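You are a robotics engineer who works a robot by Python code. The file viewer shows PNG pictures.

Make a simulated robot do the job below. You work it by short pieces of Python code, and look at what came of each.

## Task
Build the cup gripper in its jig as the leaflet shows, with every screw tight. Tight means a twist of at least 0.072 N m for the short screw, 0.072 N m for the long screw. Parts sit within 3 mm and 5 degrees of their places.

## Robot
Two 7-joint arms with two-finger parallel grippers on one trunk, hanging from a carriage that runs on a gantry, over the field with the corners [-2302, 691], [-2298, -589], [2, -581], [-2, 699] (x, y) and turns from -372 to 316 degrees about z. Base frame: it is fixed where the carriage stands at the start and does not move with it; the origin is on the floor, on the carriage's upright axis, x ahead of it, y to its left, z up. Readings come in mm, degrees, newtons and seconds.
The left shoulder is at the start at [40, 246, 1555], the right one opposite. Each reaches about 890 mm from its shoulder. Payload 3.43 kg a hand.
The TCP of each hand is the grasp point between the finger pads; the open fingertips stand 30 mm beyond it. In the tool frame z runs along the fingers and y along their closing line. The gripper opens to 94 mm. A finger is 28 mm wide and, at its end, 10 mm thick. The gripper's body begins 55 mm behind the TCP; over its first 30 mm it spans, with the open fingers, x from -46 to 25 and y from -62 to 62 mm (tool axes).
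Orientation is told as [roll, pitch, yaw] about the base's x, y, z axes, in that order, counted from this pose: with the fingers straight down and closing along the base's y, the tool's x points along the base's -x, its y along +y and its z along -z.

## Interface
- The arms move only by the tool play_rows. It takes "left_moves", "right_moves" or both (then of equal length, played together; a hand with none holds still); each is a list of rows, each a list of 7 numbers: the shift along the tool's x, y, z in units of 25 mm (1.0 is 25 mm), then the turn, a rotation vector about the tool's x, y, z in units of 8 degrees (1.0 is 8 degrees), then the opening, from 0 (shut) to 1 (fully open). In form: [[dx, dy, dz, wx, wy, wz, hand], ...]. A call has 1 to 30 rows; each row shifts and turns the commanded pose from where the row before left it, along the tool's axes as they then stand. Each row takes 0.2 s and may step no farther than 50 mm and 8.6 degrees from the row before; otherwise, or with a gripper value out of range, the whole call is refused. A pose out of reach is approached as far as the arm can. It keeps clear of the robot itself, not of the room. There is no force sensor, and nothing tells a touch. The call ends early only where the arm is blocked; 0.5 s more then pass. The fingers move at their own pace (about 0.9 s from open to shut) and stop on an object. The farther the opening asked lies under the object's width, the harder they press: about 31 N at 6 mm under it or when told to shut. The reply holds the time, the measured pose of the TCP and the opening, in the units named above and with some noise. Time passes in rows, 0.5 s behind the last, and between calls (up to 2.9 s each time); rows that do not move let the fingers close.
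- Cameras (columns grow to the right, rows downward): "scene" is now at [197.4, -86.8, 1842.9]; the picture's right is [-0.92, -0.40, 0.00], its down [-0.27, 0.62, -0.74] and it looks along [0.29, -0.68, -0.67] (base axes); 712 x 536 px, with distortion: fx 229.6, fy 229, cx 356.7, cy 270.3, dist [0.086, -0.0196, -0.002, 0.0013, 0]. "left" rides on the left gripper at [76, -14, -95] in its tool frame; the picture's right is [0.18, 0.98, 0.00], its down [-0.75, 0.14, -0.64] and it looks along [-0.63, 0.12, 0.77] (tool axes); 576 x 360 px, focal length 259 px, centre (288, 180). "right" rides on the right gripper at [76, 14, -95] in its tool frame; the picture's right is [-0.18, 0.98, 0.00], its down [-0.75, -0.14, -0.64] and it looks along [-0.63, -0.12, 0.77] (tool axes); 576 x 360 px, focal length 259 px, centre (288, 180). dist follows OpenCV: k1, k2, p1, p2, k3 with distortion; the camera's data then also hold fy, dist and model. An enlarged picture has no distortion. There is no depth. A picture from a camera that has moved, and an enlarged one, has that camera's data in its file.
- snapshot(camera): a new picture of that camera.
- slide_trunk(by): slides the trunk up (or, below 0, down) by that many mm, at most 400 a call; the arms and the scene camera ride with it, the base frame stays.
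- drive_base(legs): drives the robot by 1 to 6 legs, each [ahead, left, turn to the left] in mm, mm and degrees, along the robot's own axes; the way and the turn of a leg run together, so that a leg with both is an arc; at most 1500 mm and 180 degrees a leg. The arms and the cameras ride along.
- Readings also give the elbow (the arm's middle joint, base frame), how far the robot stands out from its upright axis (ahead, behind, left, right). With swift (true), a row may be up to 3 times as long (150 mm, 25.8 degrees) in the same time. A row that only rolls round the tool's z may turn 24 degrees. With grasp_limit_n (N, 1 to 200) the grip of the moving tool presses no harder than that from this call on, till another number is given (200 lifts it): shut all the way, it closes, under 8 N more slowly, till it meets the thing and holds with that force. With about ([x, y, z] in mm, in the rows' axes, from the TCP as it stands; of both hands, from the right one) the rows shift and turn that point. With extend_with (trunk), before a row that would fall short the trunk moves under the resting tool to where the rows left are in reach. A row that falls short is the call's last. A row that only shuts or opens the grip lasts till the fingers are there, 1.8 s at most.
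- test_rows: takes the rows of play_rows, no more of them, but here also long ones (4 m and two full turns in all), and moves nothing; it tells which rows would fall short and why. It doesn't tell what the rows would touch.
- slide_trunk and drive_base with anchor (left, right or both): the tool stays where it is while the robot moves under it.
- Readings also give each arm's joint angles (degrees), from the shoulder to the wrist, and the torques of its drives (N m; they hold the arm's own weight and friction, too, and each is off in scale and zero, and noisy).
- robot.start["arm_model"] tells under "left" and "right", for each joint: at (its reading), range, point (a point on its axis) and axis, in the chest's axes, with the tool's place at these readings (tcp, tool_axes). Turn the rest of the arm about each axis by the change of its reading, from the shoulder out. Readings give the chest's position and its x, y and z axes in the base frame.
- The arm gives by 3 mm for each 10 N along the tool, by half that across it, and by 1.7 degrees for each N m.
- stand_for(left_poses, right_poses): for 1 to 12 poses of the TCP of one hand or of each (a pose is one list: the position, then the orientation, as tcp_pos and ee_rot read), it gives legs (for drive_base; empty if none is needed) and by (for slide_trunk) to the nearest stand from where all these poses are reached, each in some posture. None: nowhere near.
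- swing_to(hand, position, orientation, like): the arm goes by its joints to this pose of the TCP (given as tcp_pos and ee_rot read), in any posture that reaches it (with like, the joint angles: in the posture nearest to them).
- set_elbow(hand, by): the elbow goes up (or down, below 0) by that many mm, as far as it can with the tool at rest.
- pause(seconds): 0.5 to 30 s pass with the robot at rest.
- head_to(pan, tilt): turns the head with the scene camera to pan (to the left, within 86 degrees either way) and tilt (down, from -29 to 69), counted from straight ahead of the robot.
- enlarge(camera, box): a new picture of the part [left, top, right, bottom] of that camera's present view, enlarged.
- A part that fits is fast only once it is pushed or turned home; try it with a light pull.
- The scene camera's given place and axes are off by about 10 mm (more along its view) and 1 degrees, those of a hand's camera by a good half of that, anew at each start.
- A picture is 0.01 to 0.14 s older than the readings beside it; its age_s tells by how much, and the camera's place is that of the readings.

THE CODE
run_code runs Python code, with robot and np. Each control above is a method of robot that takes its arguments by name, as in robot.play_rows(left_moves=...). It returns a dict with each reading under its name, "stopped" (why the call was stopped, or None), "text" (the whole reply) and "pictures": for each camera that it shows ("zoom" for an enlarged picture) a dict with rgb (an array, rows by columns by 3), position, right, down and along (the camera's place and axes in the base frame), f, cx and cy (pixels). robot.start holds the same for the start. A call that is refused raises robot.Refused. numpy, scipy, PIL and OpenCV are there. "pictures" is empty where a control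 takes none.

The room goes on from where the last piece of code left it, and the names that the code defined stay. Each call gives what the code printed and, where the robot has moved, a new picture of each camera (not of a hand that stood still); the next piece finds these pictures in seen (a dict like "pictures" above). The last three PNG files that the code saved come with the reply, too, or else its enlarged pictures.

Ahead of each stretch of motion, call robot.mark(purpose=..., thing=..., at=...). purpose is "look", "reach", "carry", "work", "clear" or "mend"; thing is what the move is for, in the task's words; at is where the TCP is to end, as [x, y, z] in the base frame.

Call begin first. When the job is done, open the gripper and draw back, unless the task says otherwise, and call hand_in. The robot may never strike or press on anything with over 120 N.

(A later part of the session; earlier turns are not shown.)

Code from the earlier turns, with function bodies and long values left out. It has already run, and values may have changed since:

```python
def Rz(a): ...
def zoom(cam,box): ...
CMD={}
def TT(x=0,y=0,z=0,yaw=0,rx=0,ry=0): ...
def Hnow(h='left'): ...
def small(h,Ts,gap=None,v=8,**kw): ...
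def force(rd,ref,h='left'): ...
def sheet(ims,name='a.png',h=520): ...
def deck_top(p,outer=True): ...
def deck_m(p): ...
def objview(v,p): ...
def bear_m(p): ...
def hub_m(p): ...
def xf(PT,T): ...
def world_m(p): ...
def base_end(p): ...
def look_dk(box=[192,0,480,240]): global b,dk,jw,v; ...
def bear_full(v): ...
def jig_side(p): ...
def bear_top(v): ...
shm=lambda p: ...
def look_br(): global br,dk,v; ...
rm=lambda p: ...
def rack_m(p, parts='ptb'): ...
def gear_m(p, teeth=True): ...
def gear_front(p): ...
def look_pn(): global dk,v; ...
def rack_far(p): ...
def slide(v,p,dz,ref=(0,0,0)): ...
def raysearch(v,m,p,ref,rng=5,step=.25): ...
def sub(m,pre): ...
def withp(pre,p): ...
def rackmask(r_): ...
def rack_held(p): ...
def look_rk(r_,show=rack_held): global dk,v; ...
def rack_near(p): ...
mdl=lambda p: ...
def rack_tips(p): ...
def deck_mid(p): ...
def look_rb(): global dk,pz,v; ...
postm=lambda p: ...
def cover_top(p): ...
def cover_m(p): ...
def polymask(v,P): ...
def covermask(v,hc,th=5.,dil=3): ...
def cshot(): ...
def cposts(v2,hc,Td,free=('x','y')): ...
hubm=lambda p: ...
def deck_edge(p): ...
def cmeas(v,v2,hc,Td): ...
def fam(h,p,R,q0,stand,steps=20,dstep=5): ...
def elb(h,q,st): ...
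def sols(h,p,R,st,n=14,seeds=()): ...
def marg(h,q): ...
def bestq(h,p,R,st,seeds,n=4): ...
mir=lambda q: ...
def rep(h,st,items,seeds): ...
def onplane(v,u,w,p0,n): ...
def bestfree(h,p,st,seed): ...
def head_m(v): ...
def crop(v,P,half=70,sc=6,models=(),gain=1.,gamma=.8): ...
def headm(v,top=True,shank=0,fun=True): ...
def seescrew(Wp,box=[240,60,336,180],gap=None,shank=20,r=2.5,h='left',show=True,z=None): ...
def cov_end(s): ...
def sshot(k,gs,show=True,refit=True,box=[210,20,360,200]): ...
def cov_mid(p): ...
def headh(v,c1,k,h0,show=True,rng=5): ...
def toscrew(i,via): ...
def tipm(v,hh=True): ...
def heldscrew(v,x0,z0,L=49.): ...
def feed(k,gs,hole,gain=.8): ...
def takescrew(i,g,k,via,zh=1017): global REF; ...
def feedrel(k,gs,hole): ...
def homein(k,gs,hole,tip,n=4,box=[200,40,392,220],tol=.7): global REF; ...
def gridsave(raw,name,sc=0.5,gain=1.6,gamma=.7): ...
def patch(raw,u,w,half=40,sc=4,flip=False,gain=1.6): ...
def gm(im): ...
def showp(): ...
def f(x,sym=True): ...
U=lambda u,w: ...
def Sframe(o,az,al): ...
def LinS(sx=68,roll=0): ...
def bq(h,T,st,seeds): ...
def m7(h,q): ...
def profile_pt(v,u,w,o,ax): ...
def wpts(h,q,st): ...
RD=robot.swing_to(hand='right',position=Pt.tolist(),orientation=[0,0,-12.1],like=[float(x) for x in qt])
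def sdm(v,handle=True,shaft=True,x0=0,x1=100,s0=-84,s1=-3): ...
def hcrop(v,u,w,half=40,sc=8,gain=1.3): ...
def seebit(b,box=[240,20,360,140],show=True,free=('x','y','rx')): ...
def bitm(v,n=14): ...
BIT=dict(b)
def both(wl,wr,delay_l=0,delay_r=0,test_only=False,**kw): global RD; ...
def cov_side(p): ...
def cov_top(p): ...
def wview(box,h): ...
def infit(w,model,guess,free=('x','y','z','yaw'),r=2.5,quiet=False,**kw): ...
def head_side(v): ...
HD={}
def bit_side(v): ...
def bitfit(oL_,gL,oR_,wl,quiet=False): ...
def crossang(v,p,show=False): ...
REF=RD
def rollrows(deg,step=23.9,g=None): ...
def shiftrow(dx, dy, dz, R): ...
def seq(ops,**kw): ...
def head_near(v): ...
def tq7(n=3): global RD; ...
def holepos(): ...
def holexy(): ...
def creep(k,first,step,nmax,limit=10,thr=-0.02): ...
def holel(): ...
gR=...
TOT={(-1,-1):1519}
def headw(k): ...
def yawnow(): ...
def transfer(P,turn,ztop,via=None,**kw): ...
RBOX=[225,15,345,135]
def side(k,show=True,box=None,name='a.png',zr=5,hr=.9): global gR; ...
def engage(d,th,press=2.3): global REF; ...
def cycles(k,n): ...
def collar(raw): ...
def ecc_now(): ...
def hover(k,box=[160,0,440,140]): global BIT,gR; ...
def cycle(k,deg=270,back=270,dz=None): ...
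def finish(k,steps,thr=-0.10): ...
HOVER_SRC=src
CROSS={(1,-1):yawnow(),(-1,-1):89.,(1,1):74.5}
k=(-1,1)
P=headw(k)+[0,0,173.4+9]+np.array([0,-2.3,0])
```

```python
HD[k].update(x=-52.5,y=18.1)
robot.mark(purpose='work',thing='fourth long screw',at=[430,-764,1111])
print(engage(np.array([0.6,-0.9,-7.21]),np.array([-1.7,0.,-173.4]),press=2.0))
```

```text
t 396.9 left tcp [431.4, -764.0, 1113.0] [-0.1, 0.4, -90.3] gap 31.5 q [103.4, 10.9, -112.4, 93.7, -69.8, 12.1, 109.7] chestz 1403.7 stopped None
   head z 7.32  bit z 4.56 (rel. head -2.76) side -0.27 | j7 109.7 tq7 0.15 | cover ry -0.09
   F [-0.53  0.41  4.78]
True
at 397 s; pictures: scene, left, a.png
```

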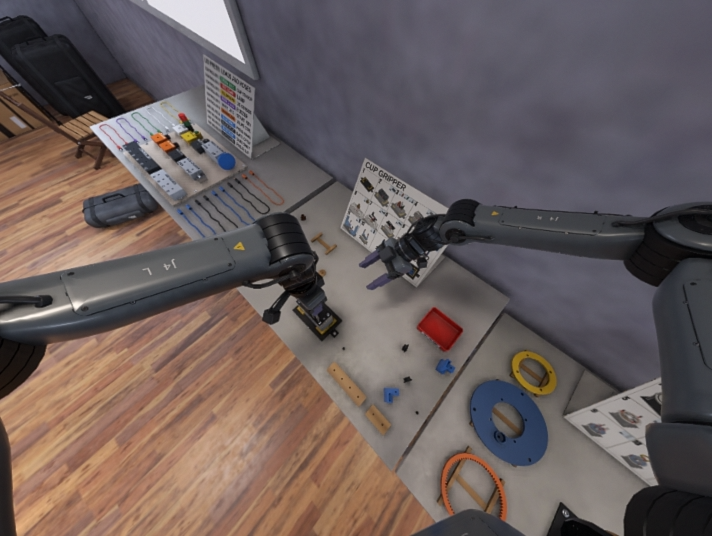

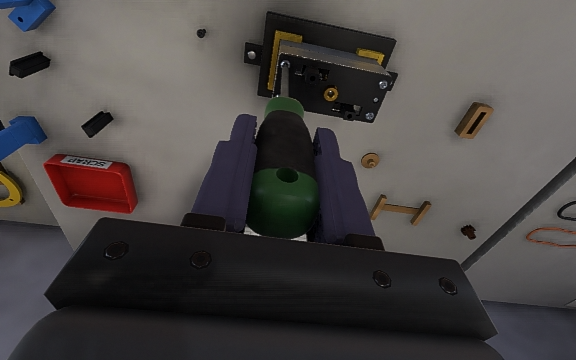

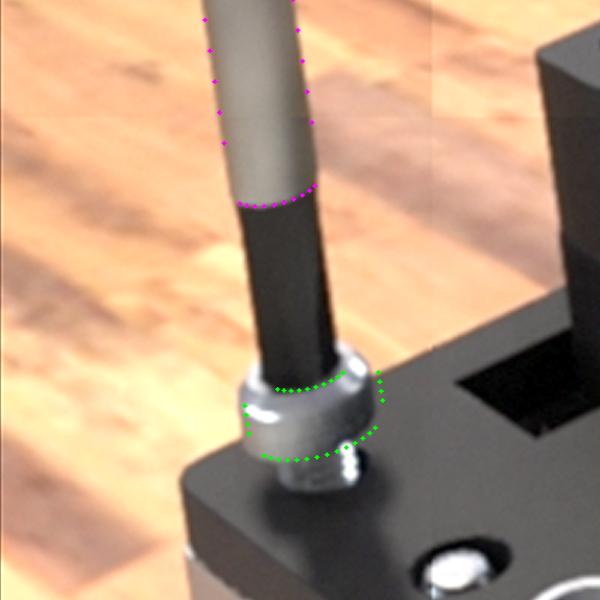

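```python
HD[k].update(x=-52.8,y=18.2)
robot.mark(purpose='work',thing='fourth long screw',at=[431,-764,1109])
print(cycles(k,5))
```

```text
t 403.0 left tcp [431.8, -764.2, 1112.5] [-0.2, 0.5, -90.3] gap 31.5 q [103.9, 10.4, -113.5, 93.5, -68.7, 12.8, 109.9] chestz 1404.5 stopped None
   head z 7.05  bit z 4.05 (rel. head -3.00) side 0.10 | j7 109.9 tq7 0.09 | cover ry -0.10
   total 270 ecc -1.85 F [-1.   0.5  5.5]
t 409.1 left tcp [430.8, -765.6, 1114.6] [-0.5, 0.2, -90.2] gap 31.5 q [102.6, 11.1, -111.5, 93.3, -70.4, 11.8, 109.2] chestz 1406.1 stopped None
   head z 6.11  bit z 5.08 (rel. head -1.03) side -0.05 | j7 109.2 tq7 0.04 | cover ry -0.14
   total 540 ecc -1.83 F [-0.9  0.6 10.9]
STOP
False
at 409 s; pictures: scene, a.png
```

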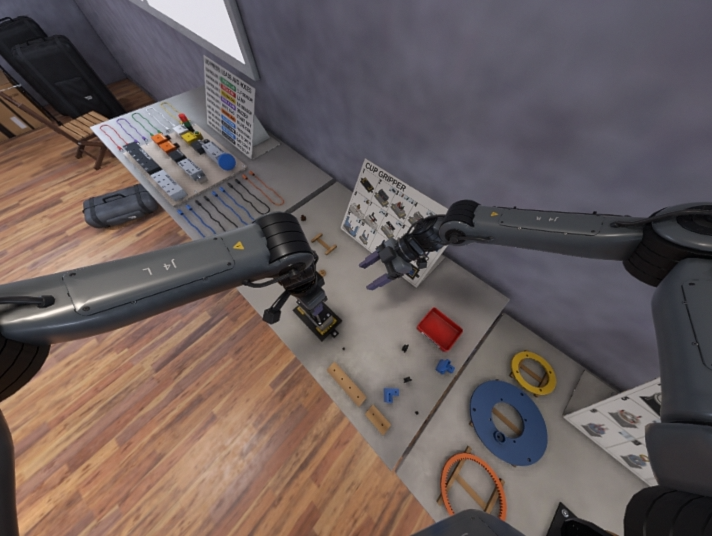

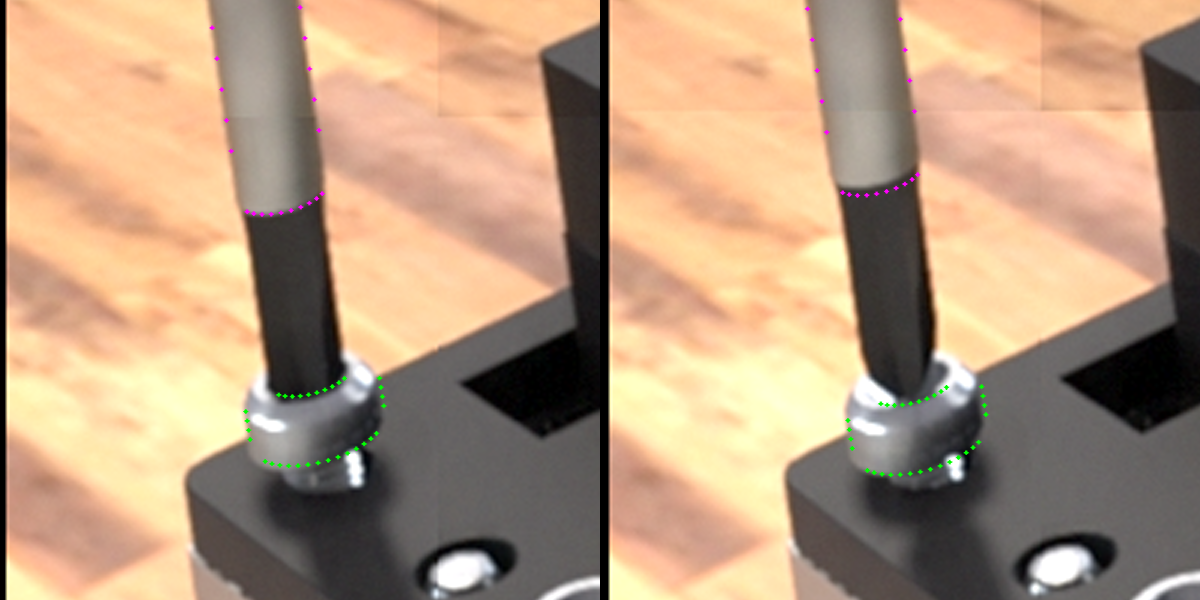

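```python
robot.mark(purpose='mend',thing='bit into the fourth long screw',at=[431.6,-764.2,1110])
print(CMD['left'][0])
ok=seq([('s',0,0,5.5),('s',0.7,1.4,0),('s',0,0,-3),('s',0,0,-2.5)])
h,q,im=side(k);print(force(RD,REF))
```

```text
[ 431.94 -763.02 1111.79]
t 410.2 left tcp [432.1, -763.0, 1112.1] [-0.3, 0.1, -90.0] gap 31.5 q [102.3, 11.5, -111.5, 93.6, -70.3, 11.3, 109.1] chestz 1406.0 stopped None
   head z 6.24  bit z 3.57 (rel. head -2.67) side 0.06 | j7 109.1 tq7 0.05 | cover ry -0.14
[-1.91 -1.06  8.55]
at 410 s; pictures: scene, left, a.png
```

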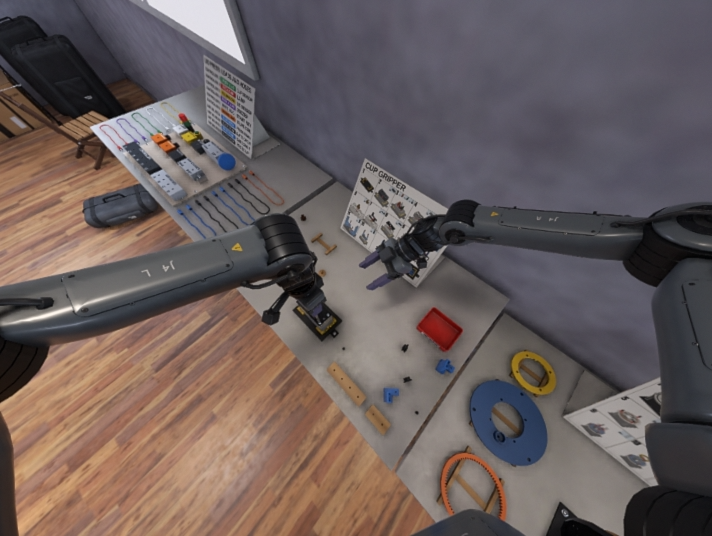

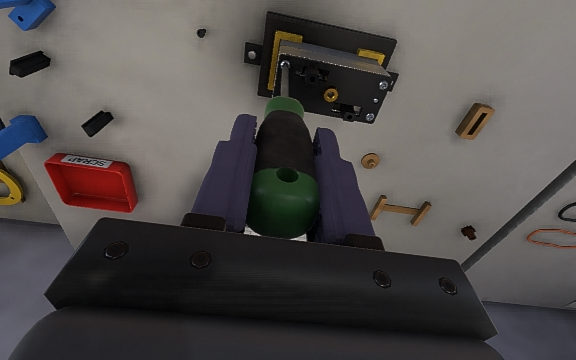

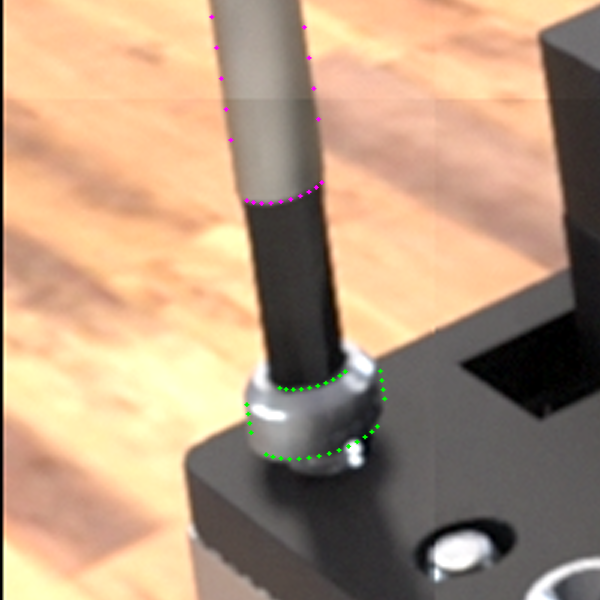

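```python
robot.mark(purpose='work',thing='fourth long screw',at=[432,-763,1109])
print(cycles(k,3))
```

```text
t 416.1 left tcp [431.5, -762.4, 1115.0] [-0.2, 0.7, -90.1] gap 31.5 q [103.2, 11.1, -112.1, 93.5, -70.3, 12.2, 109.4] chestz 1403.0 stopped None
   head z 5.44  bit z 6.84 (rel. head 1.40) side 0.28 | j7 109.4 tq7 0.13 | cover ry -0.09
   total 810 ecc -1.89 F [-1.1  1.2 10.7]
STOP
False
at 416 s; pictures: scene, a.png
```

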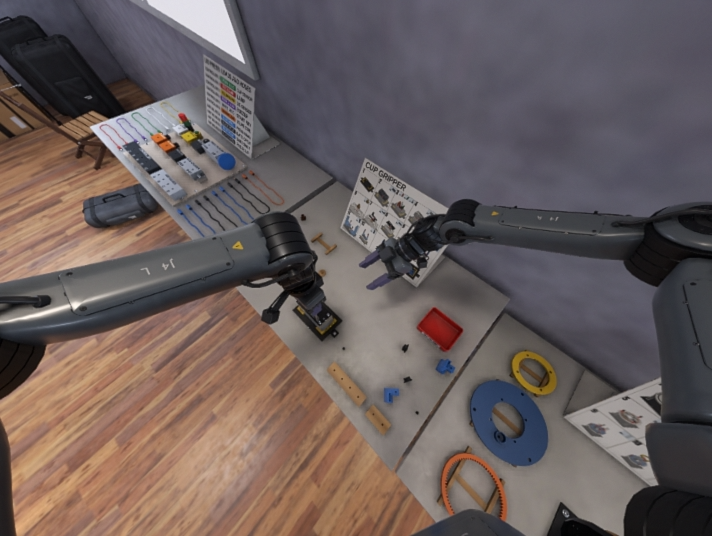

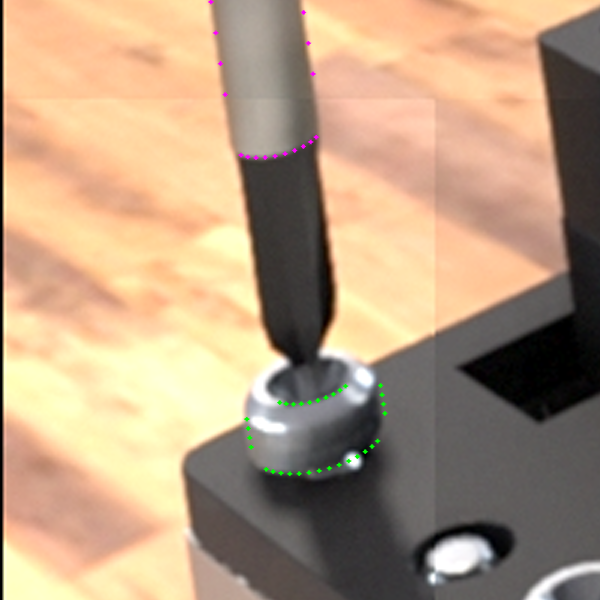

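```python
print(CMD['left'][0],HD[k])
HD[k].update(x=-52.6,y=18.2)
d,th=hover(k)
```

```text
[ 432.64 -761.62 1111.19] {'R': 4.524732809159222, 'rt': 3.5844702530461117, 'rf': 2.9035141935248827, 'ch': 1.2670832916209211, 'hh': 3.896220370836036, 'rs': 2.4809827918178917, 'x': -52.8, 'y': 18.2, 'z': 5.443664179312363, 'yaw': 0, 'rx': 0, 'ry': 0}
   head [-52.57, 18.67, 5.16] head-bit [-1.03 -1.81 -0.57] tip in hand [  -1.07   -0.07 -173.92] (collar -1.94) cover ry -0.09 rx 0.05
at 416 s; pictures: b.png
```

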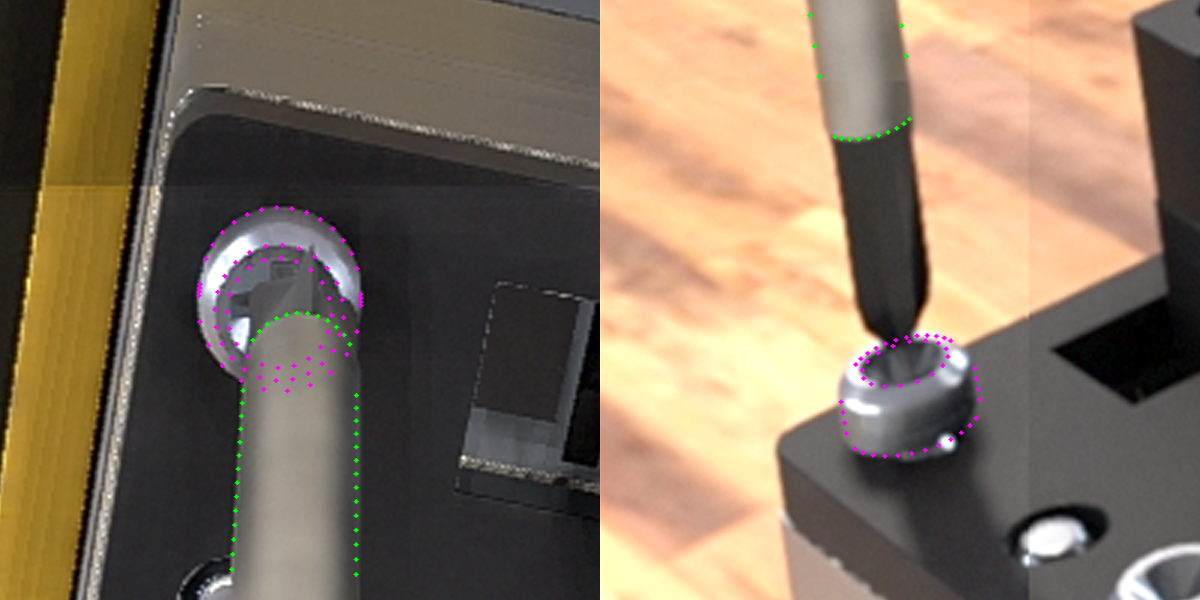

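```python
robot.mark(purpose='mend',thing='bit into the fourth long screw',at=[431.6,-764.2,1110])
HOVER_SRC=HOVER_SRC.replace("th=(inv(wl['Th'])@Tm(gL)@Tm(pb))[:3,3]","th=(inv(wl['Th'])@Tm(gL)@Tm(pb))[:3,3];globals().update(HIM=None)")
exec(HOVER_SRC)
ok=seq([('s',0,0,3.5),('s',-0.8,-2.4,3.0)])
HD[k].update(x=-52.6,y=18.2)
d,th=hover(k)
```

```text
t 416.9 left tcp [431.3, -764.9, 1117.1] [0.2, 0.3, -90.1] gap 31.5 q [103.4, 10.9, -111.8, 93.6, -70.4, 11.9, 109.7] chestz 1402.7 stopped None
   head [-52.55, 18.66, 5.35] head-bit [-0.84  1.53 -1.97] tip in hand [  -1.48    0.01 -174.09] (collar -1.90) cover ry -0.08 rx 0.06
at 417 s; pictures: scene, b.png
```

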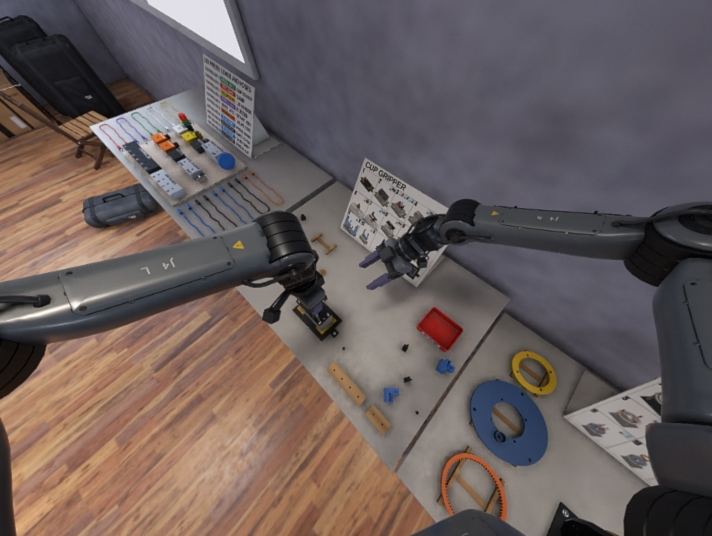

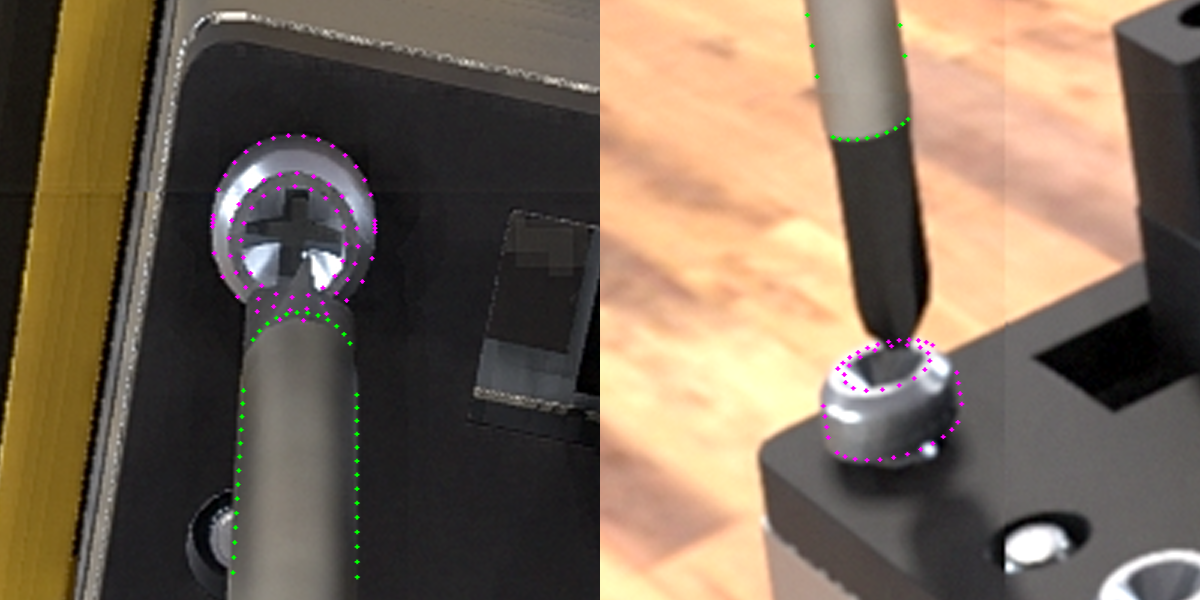

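```python
robot.mark(purpose='work',thing='fourth long screw',at=[431.6,-764.2,1110])
HD[k].update(x=-52.7,y=18.2)
ok=engage(np.array([-0.6,0.4,-1.97]),np.array([-1.2,0.,-173.4]),press=2.0);print(ok)
def stroke(k,deg=270,back=270):
    ex=ecc_now();BIT['x']=ex;Rend=Rz(back-deg)@Hnow()[:3,:3];e=-0.6*(Rend@[ex,0,0])
    ok=seq([('r',deg),('s',0,0,4),('s',0,0,4.5),('r',-back),('s',e[0],e[1],-1)])
    if ok: TOT[k]=TOT.get(k,0)+deg
    return ok
if ok:
    stroke(k);HD[k].update(x=-52.6,y=18.2,z=HD[k]['z']-.6);d,th=hover(k)
```

```text
t 417.8 left tcp [431.0, -763.6, 1112.0] [0.1, 0.2, -90.1] gap 31.5 q [102.8, 11.2, -111.9, 94.0, -70.0, 11.3, 109.8] chestz 1402.9 stopped None
   head z 4.87  bit z 2.83 (rel. head -2.04) side -0.20 | j7 109.8 tq7 0.18 | cover ry -0.07
   F [-0.12  0.27  4.8 ]
False
at 418 s; pictures: scene, left, a.png
```

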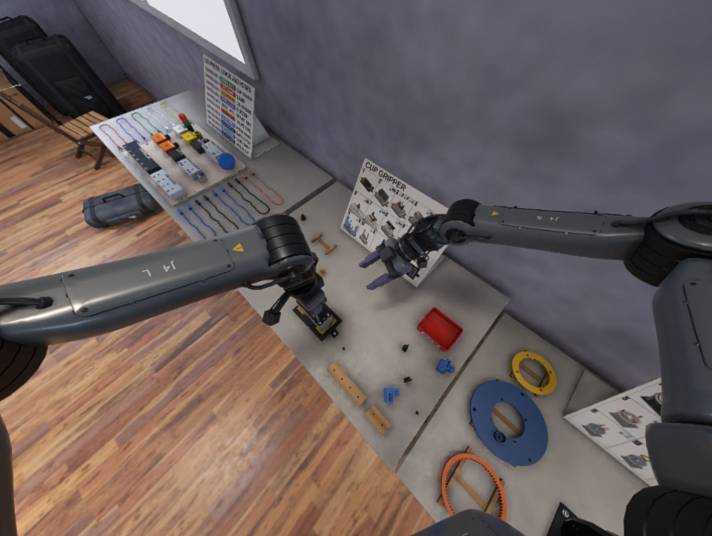

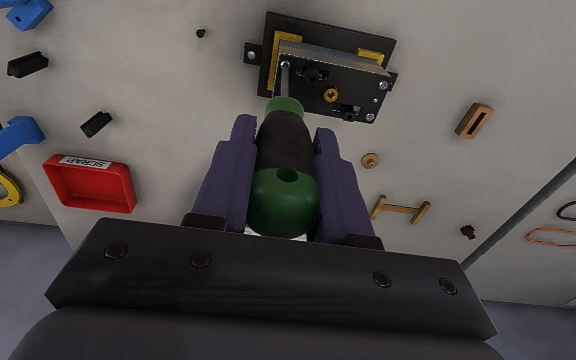

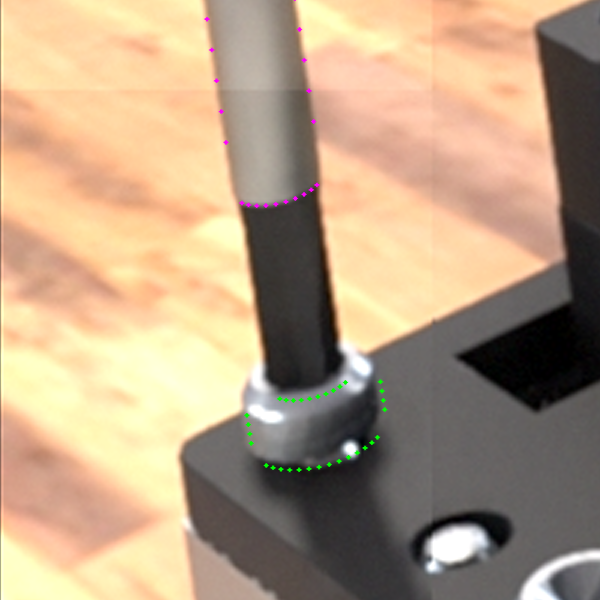

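```python
HD[k]['z']=5.45
stroke(k);HD[k].update(x=-52.6,y=18.2,z=HD[k]['z']-.6);d,th=hover(k);print(TOT)
```

```text
t 423.6 left tcp [431.0, -761.8, 1117.1] [-0.1, 0.4, -90.4] gap 31.5 q [103.6, 11.0, -112.2, 93.9, -69.9, 12.2, 109.8] chestz 1405.3 stopped None
   head [-52.56, 18.6, 4.51] head-bit [ 0.9  -0.71 -3.1 ] tip in hand [  -1.46    0.05 -174.11] (collar -1.90) cover ry -0.11 rx 0.04
{(-1, -1): 1519, (1, 1): 1546, (1, -1): 1537, (-1, 1): 1080}
at 424 s; pictures: scene, left, b.png
```

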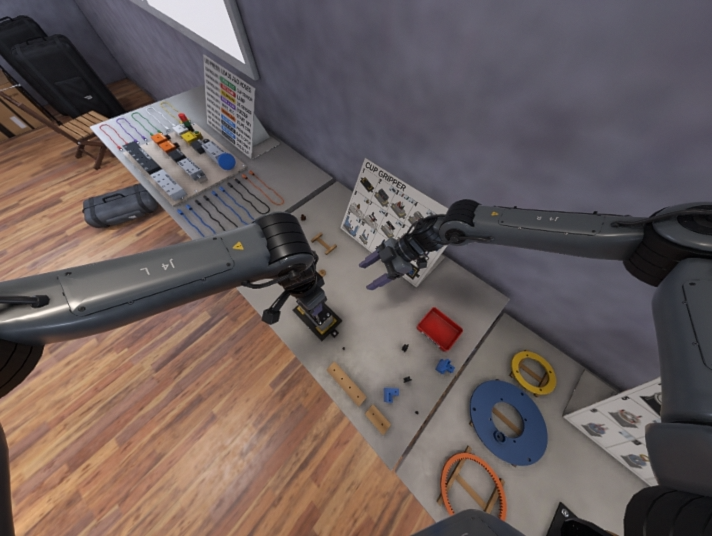

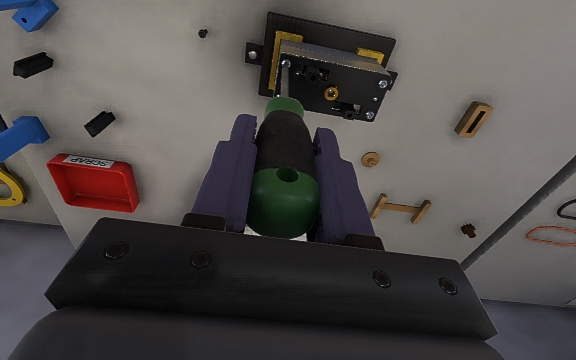

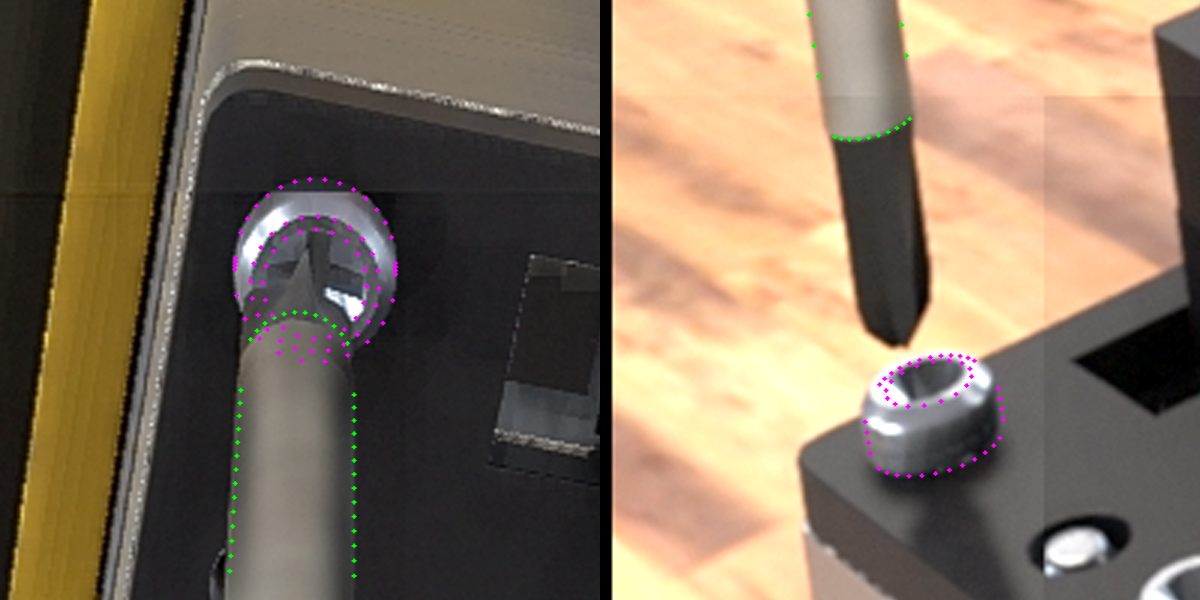

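```python
def seat(k,d,bias=(-.2,-.35),hz=None,press=2.0,gain=.8):
    global REF
    REF=RD;ecc=(Hnow()[:3,:3]@[BIT['x'],0,0])[:2];a=gain*(np.array(d[:2])+bias);H0=Hnow()
    small('left',[TT(*a,min(0,d[2]+1.5))@H0,TT(*a,d[2]-2.5)@H0,TT(*(a+.6*ecc),d[2]-3.1-press)@H0],v=5)
    z0=HD[k]['z'] if hz is None else hz
    h,q,im=side(k,hr=.4);print('   F',force(RD,REF));return q['z']-z0<-2.0
HD[k].update(x=-52.8,y=18.2,z=4.8)
ok=seat(k,d,hz=4.8);print(ok)
if ok:
    stroke(k);HD[k].update(x=-52.6,y=18.2,z=4.2);d,th=hover(k);print(TOT)
```

```text
t 424.4 left tcp [432.4, -762.6, 1111.1] [-0.2, 0.2, -90.3] gap 31.5 q [103.0, 11.2, -112.5, 93.8, -69.4, 11.6, 109.5] chestz 1405.4 stopped None
   head z 4.93  bit z 2.28 (rel. head -2.65) side -0.03 | j7 109.5 tq7 0.05 | cover ry -0.08
   F [ 0.75 -0.2   6.1 ]
True
t 430.3 left tcp [429.7, -765.9, 1117.2] [-0.1, 0.4, -90.1] gap 31.5 q [104.5, 10.5, -113.2, 93.9, -68.9, 13.0, 110.4] chestz 1404.1 stopped None
   head [-52.59, 18.75, 4.45] head-bit [ 0.58  1.18 -4.23] tip in hand [  -1.4    -0.02 -172.97] (collar -1.92) cover ry -0.08 rx 0.04
{(-1, -1): 1519, (1, 1): 1546, (1, -1): 1537, (-1, 1): 1350}
at 430 s; pictures: scene, a.png, b.png
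```

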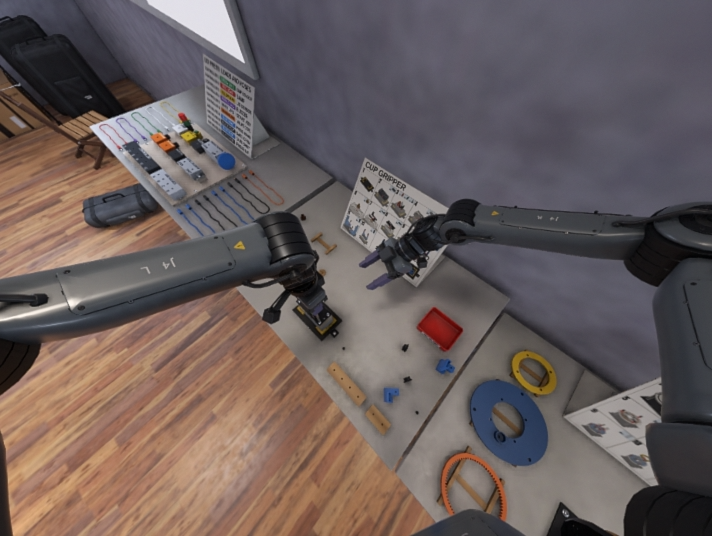

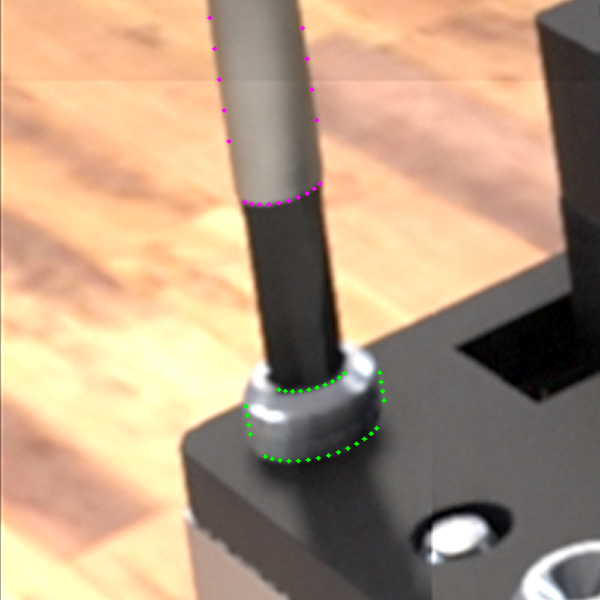

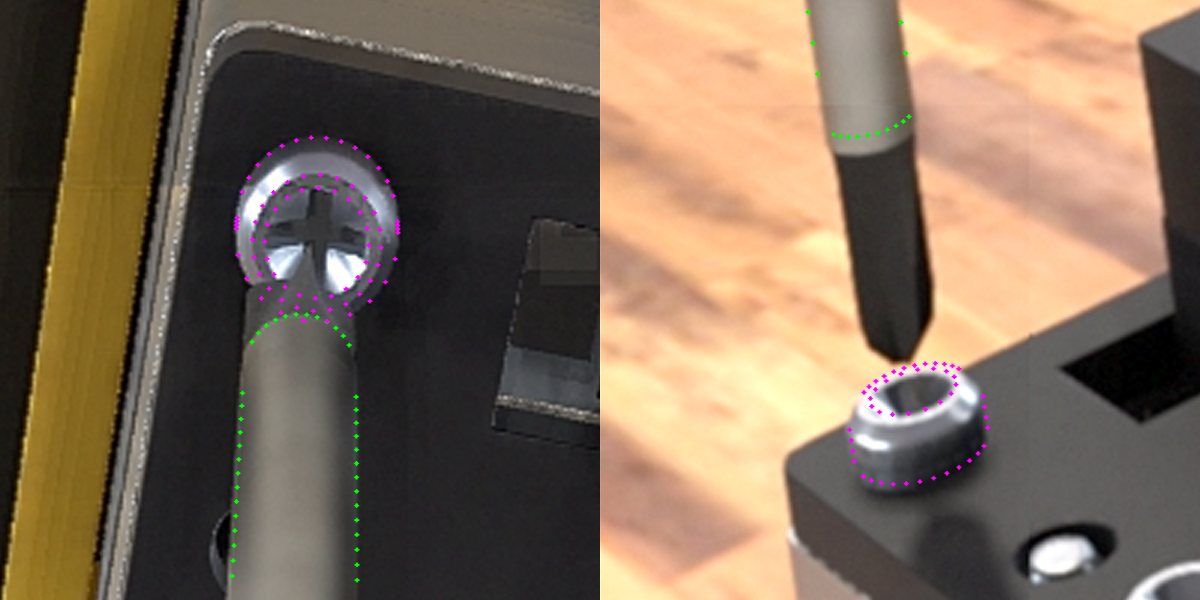

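```python
HD[k].update(x=-52.8,y=18.2,z=4.2);d[2]=-3.4
ok=seat(k,d,hz=4.2,press=2.8);print(ok)
if ok: L=finish(k,[70,24,24,24,15,15,15],thr=-0.07)
```

```text
t 431.1 left tcp [430.9, -763.8, 1110.3] [-0.2, 0.7, -90.3] gap 31.5 q [103.8, 10.4, -113.5, 93.4, -68.7, 12.7, 109.8] chestz 1404.4 stopped None
   head z 4.32  bit z 1.63 (rel. head -2.70) side 0.10 | j7 109.8 tq7 0.16 | cover ry -0.09
   F [-1.36  1.36 10.31]
True
t 432.1 left tcp [430.7, -762.3, 1110.9] [-0.5, -0.1, -159.8] gap 31.5 q [110.9, 7.5, -123.1, 95.8, -58.3, 18.1, 44.9] chestz 1403.6 stopped None
t 432.9 left tcp [430.7, -762.2, 1110.9] [-0.4, -0.4, 176.1] gap 31.5 q [113.2, 5.7, -126.9, 96.3, -53.9, 19.9, 23.0] chestz 1406.0 stopped None
t 433.9 left tcp [430.1, -762.8, 1109.5] [-0.4, -0.5, 152.1] gap 31.5 q [114.3, 5.2, -128.2, 96.9, -52.3, 20.5, -0.3] chestz 1404.8 stopped None
t 434.7 left tcp [429.9, -762.8, 1109.5] [-0.3, -0.5, 128.4] gap 31.5 q [115.1, 4.5, -129.4, 97.1, -50.9, 21.0, -23.2] chestz 1404.3 stopped None
t 435.3 left tcp [430.0, -763.1, 1109.5] [-0.3, -0.7, 113.5] gap 31.5 q [114.6, 4.7, -128.6, 96.8, -52.0, 20.8, -38.6] chestz 1404.1 stopped None
   head z 4.30  bit z 1.52 (rel. head -2.78) side -0.00 | j7 -38.6 tq7 -0.08 | cover ry -0.14
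   torque over baseline [(1420, -0.03), (1444, 0.08), (1468, 0.07), (1492, 0.17), (1507, 0.21)] F [-3.1  1.6 11.4]
at 435 s; pictures: scene, left, a.png
```

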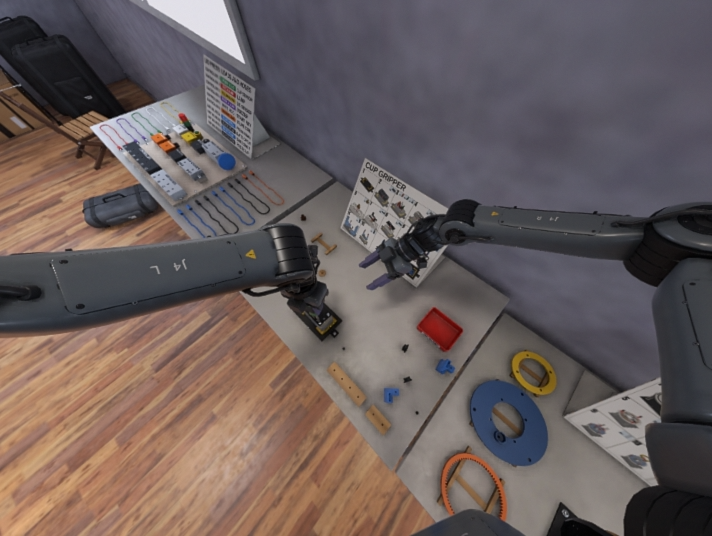

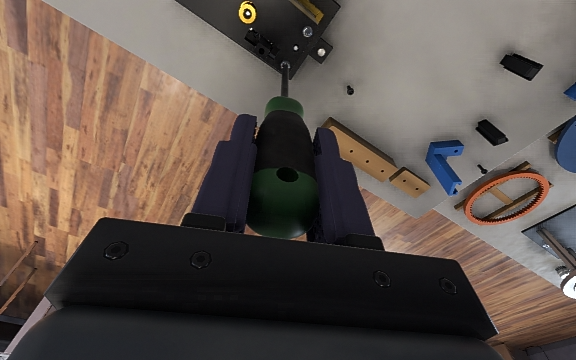

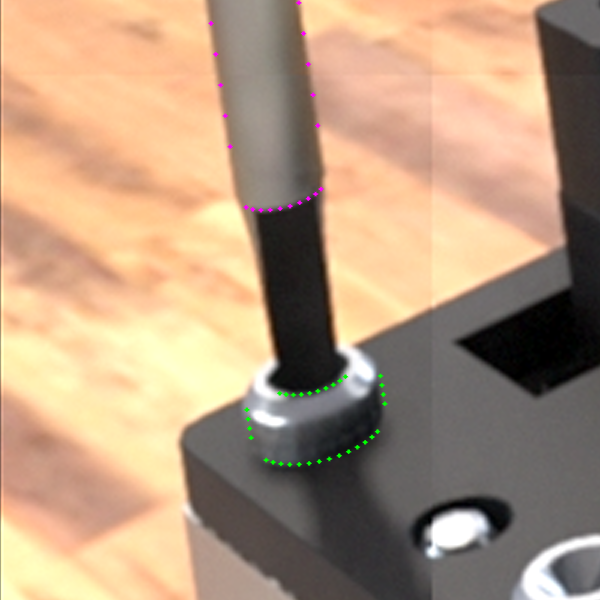

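```python
CROSS[k]=yawnow()
k=(-1,-1);P=headw(k)+[0,0,173.4+7]+np.array([0,-2.3,0])
robot.mark(purpose='reach',thing='first long screw, with the screwdriver',at=[float(x) for x in P])
print(transfer(P,(-90-yawnow())%360,1130))
d,th=hover(k)
```

```text
11 every row is in reach
t 438.0 left tcp [430.2, -798.7, 1120.1] [-0.1, 0.3, -90.2] gap 31.5 q [102.3, 5.5, -110.6, 85.8, -71.8, 13.6, 107.7] chestz 1403.9 stopped None
True
   head [-52.67, -17.61, 3.58] head-bit [ 1.19 -1.17 -7.32] tip in hand [  -1.31   -0.08 -173.89] (collar -1.95) cover ry -0.12 rx 0.03
at 438 s; pictures: scene, left, b.png
```

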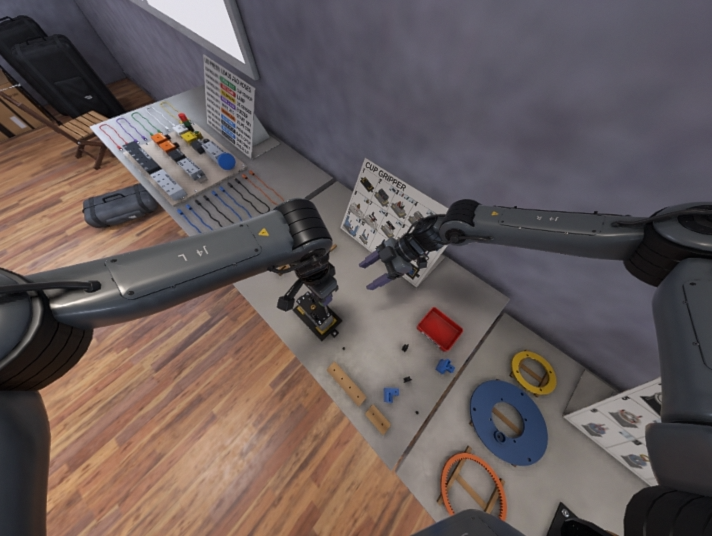

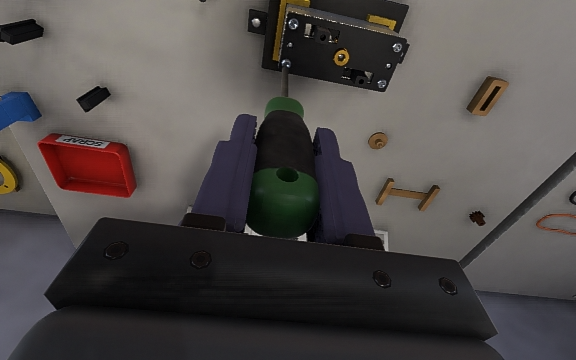

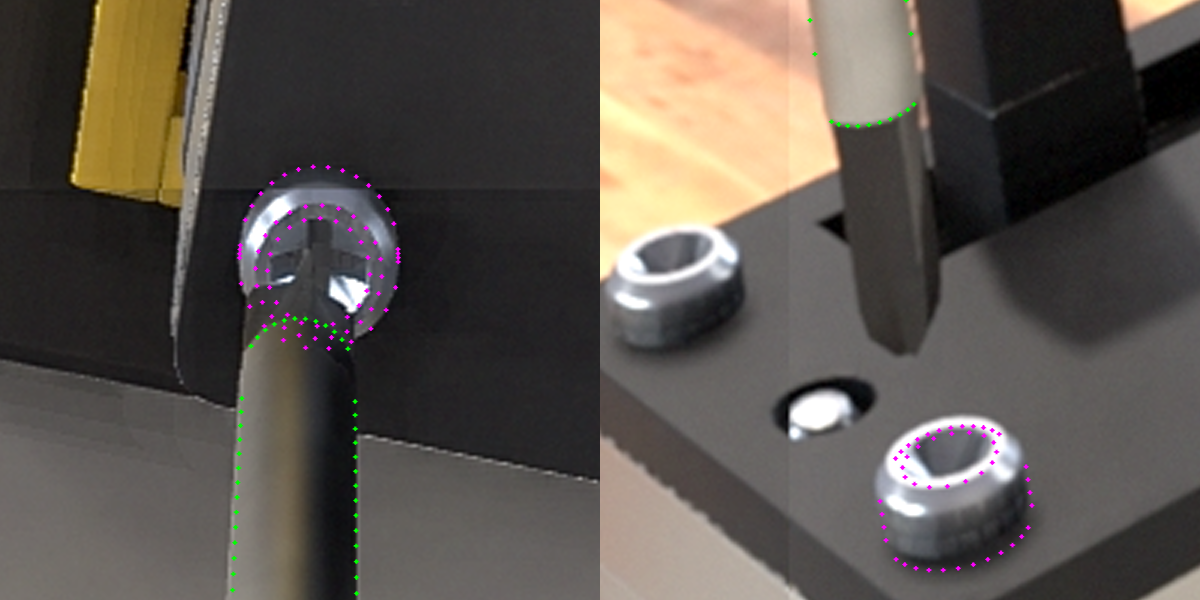

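```python
robot.mark(purpose='work',thing='first long screw',at=[431,-799,1108])
HD[k].update(x=-52.7,y=-18.1,z=4.15);d[2]=-6.8
ok=seat(k,d,hz=4.15,press=2.8);print(ok)
if ok: L=finish(k,[14,8,8],thr=-0.04)
```

```text
t 439.0 left tcp [431.2, -799.0, 1110.9] [-0.2, 0.3, -90.2] gap 31.5 q [102.2, 5.0, -112.3, 85.5, -70.1, 13.9, 107.9] chestz 1404.0 stopped None
   head z 4.15  bit z 2.31 (rel. head -1.83) side -0.02 | j7 107.9 tq7 0.05 | cover ry -0.08
   F [-0.38  0.37 10.9 ]
False
at 439 s; pictures: scene, left, a.png
```

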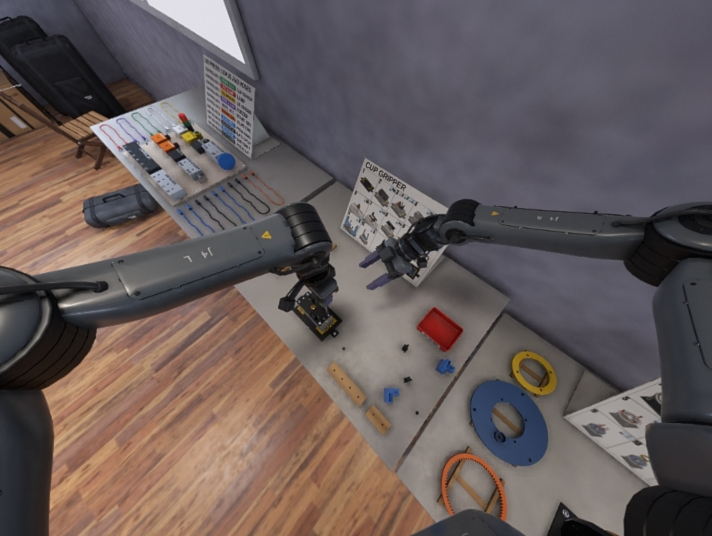

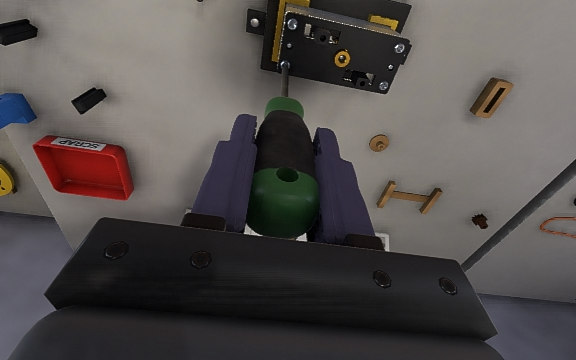

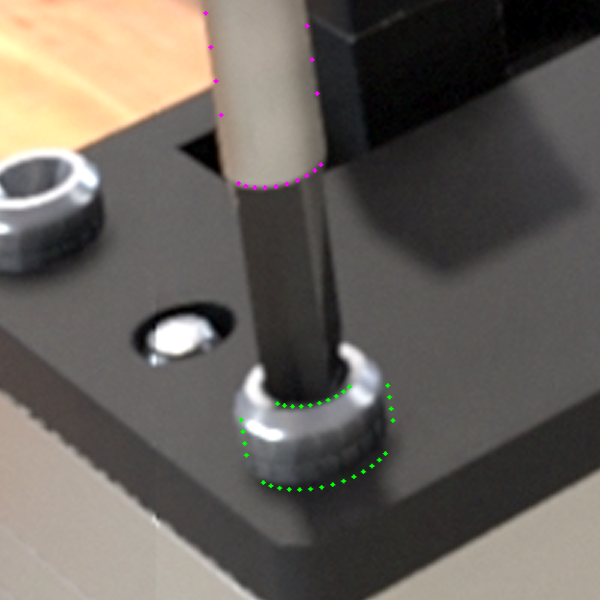

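```python
L=finish(k,[12],thr=-0.04)
```

```text
t 439.6 left tcp [430.4, -800.1, 1111.6] [-0.1, 0.6, -101.8] gap 31.5 q [103.2, 4.3, -113.6, 85.5, -68.9, 15.1, 96.9] chestz 1403.8 stopped None
   head z 4.54  bit z 2.02 (rel. head -2.52) side -0.14 | j7 96.9 tq7 0.15 | cover ry -0.07
   torque over baseline [(1531, -0.02)] F [0.2 0.7 8.9]
at 440 s; pictures: scene, left, a.png
```

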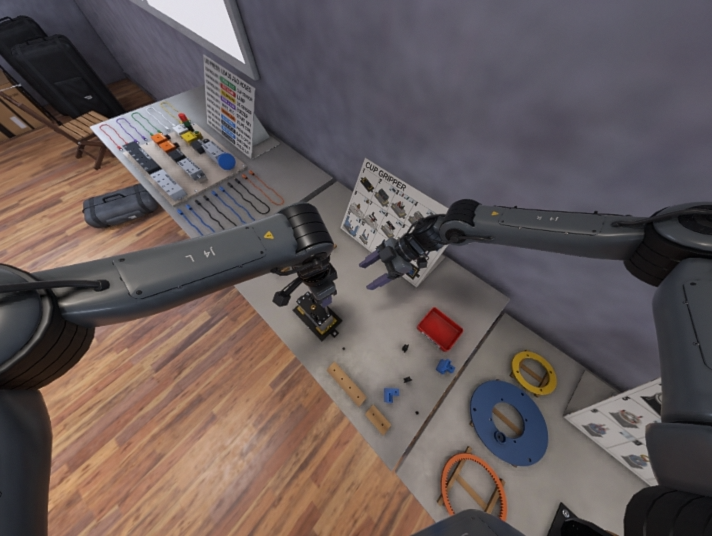

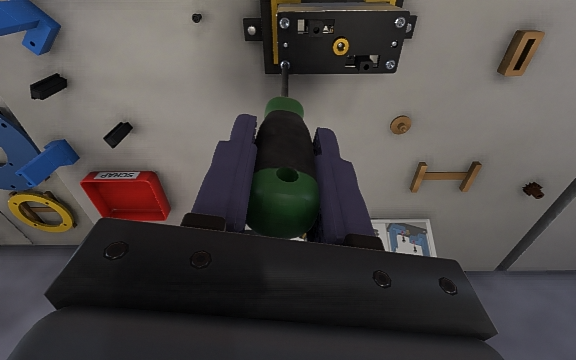

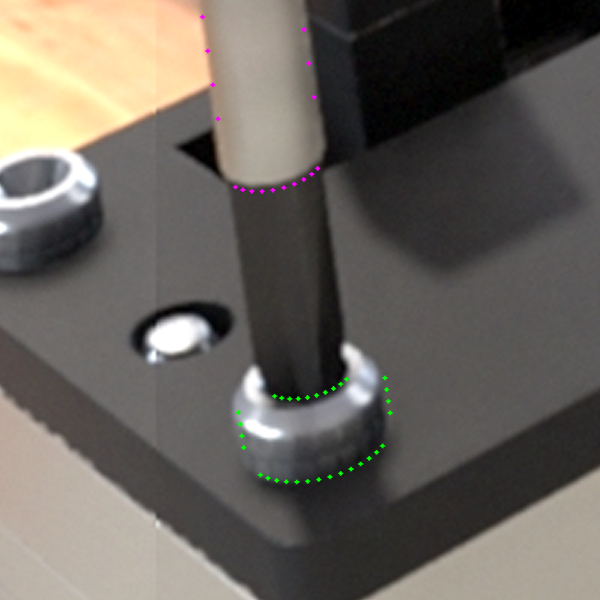

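```python
z1=zoom('left',[268,45,304,85]);
wr=wview(RBOX,'right');o,g_=infit(wr,cov_side,dict(gR,x=482.6,y=-779,z=935),free=('x','y','z','ry'),r=2.5,quiet=True,prior=dict(ry=.5))
im2=crop(o,[-52.7,-18.1,7],50,7,[],gain=2.0)[::-1,::-1]
a=np.clip(255*(z1['rgb']/255*1.5)**.8,0,255).astype(np.uint8)
sheet([a,im2],'a.png',h=700)
```

```text
at 440 s; pictures: a.png
```

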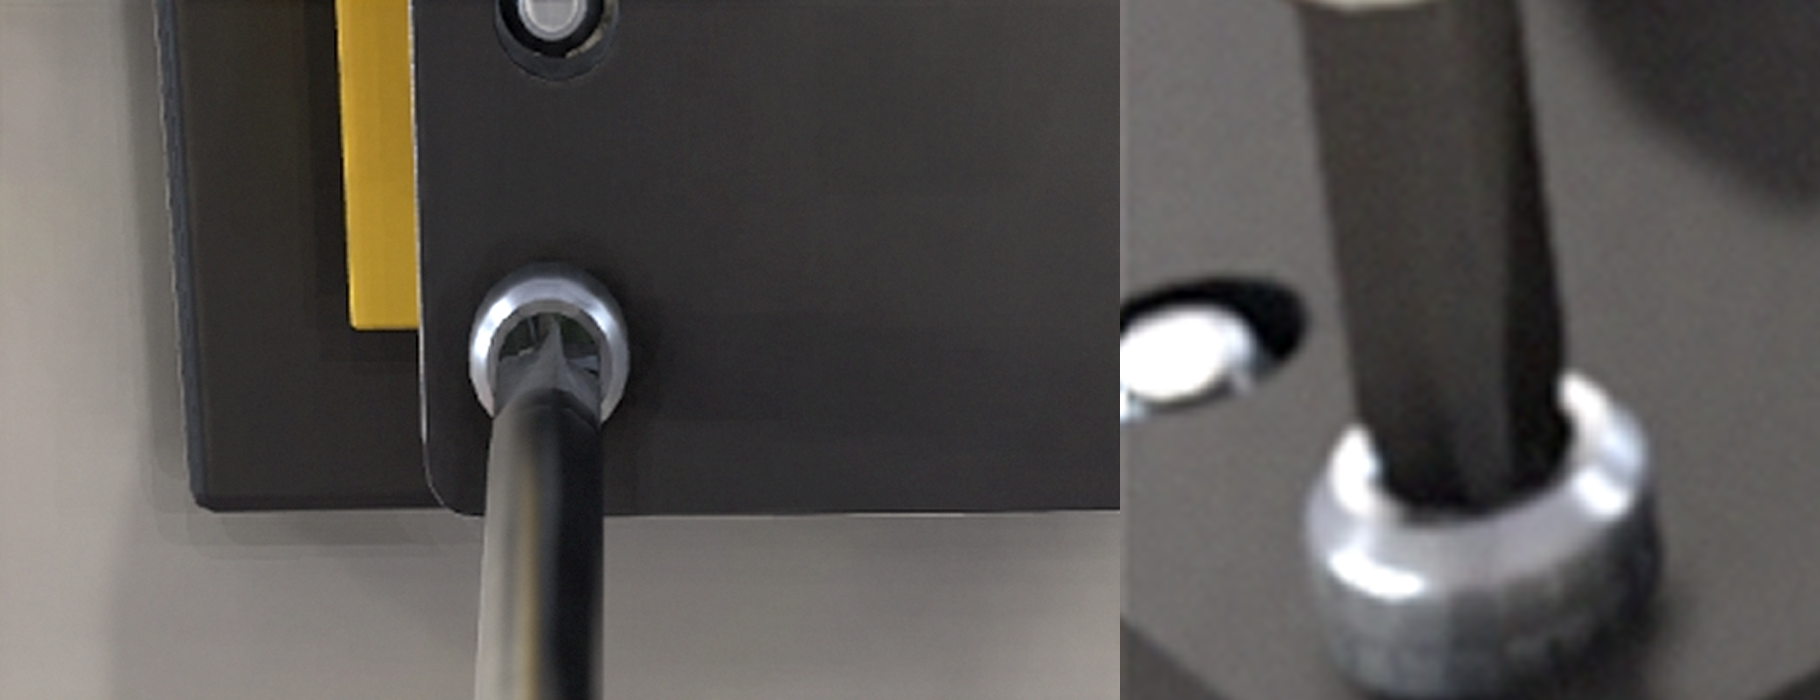

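```python
robot.mark(purpose='mend',thing='bit into the first long screw',at=[431,-799,1108])
TOT[k]-=12
seq([('s',0,0,2.),('r',-14),('s',0,0,-2.)]);h,q,im=side(k,hr=.3);print(force(RD,REF))
```

```text
t 440.3 left tcp [430.5, -800.5, 1111.3] [-0.1, 0.7, -88.0] gap 31.5 q [101.4, 4.8, -111.3, 84.7, -71.4, 13.4, 109.4] chestz 1403.9 stopped None
   head z 4.52  bit z 2.11 (rel. head -2.40) side 0.07 | j7 109.4 tq7 0.17 | cover ry -0.10
[ 0.24  0.71 11.23]
at 440 s; pictures: scene, left, a.png
```

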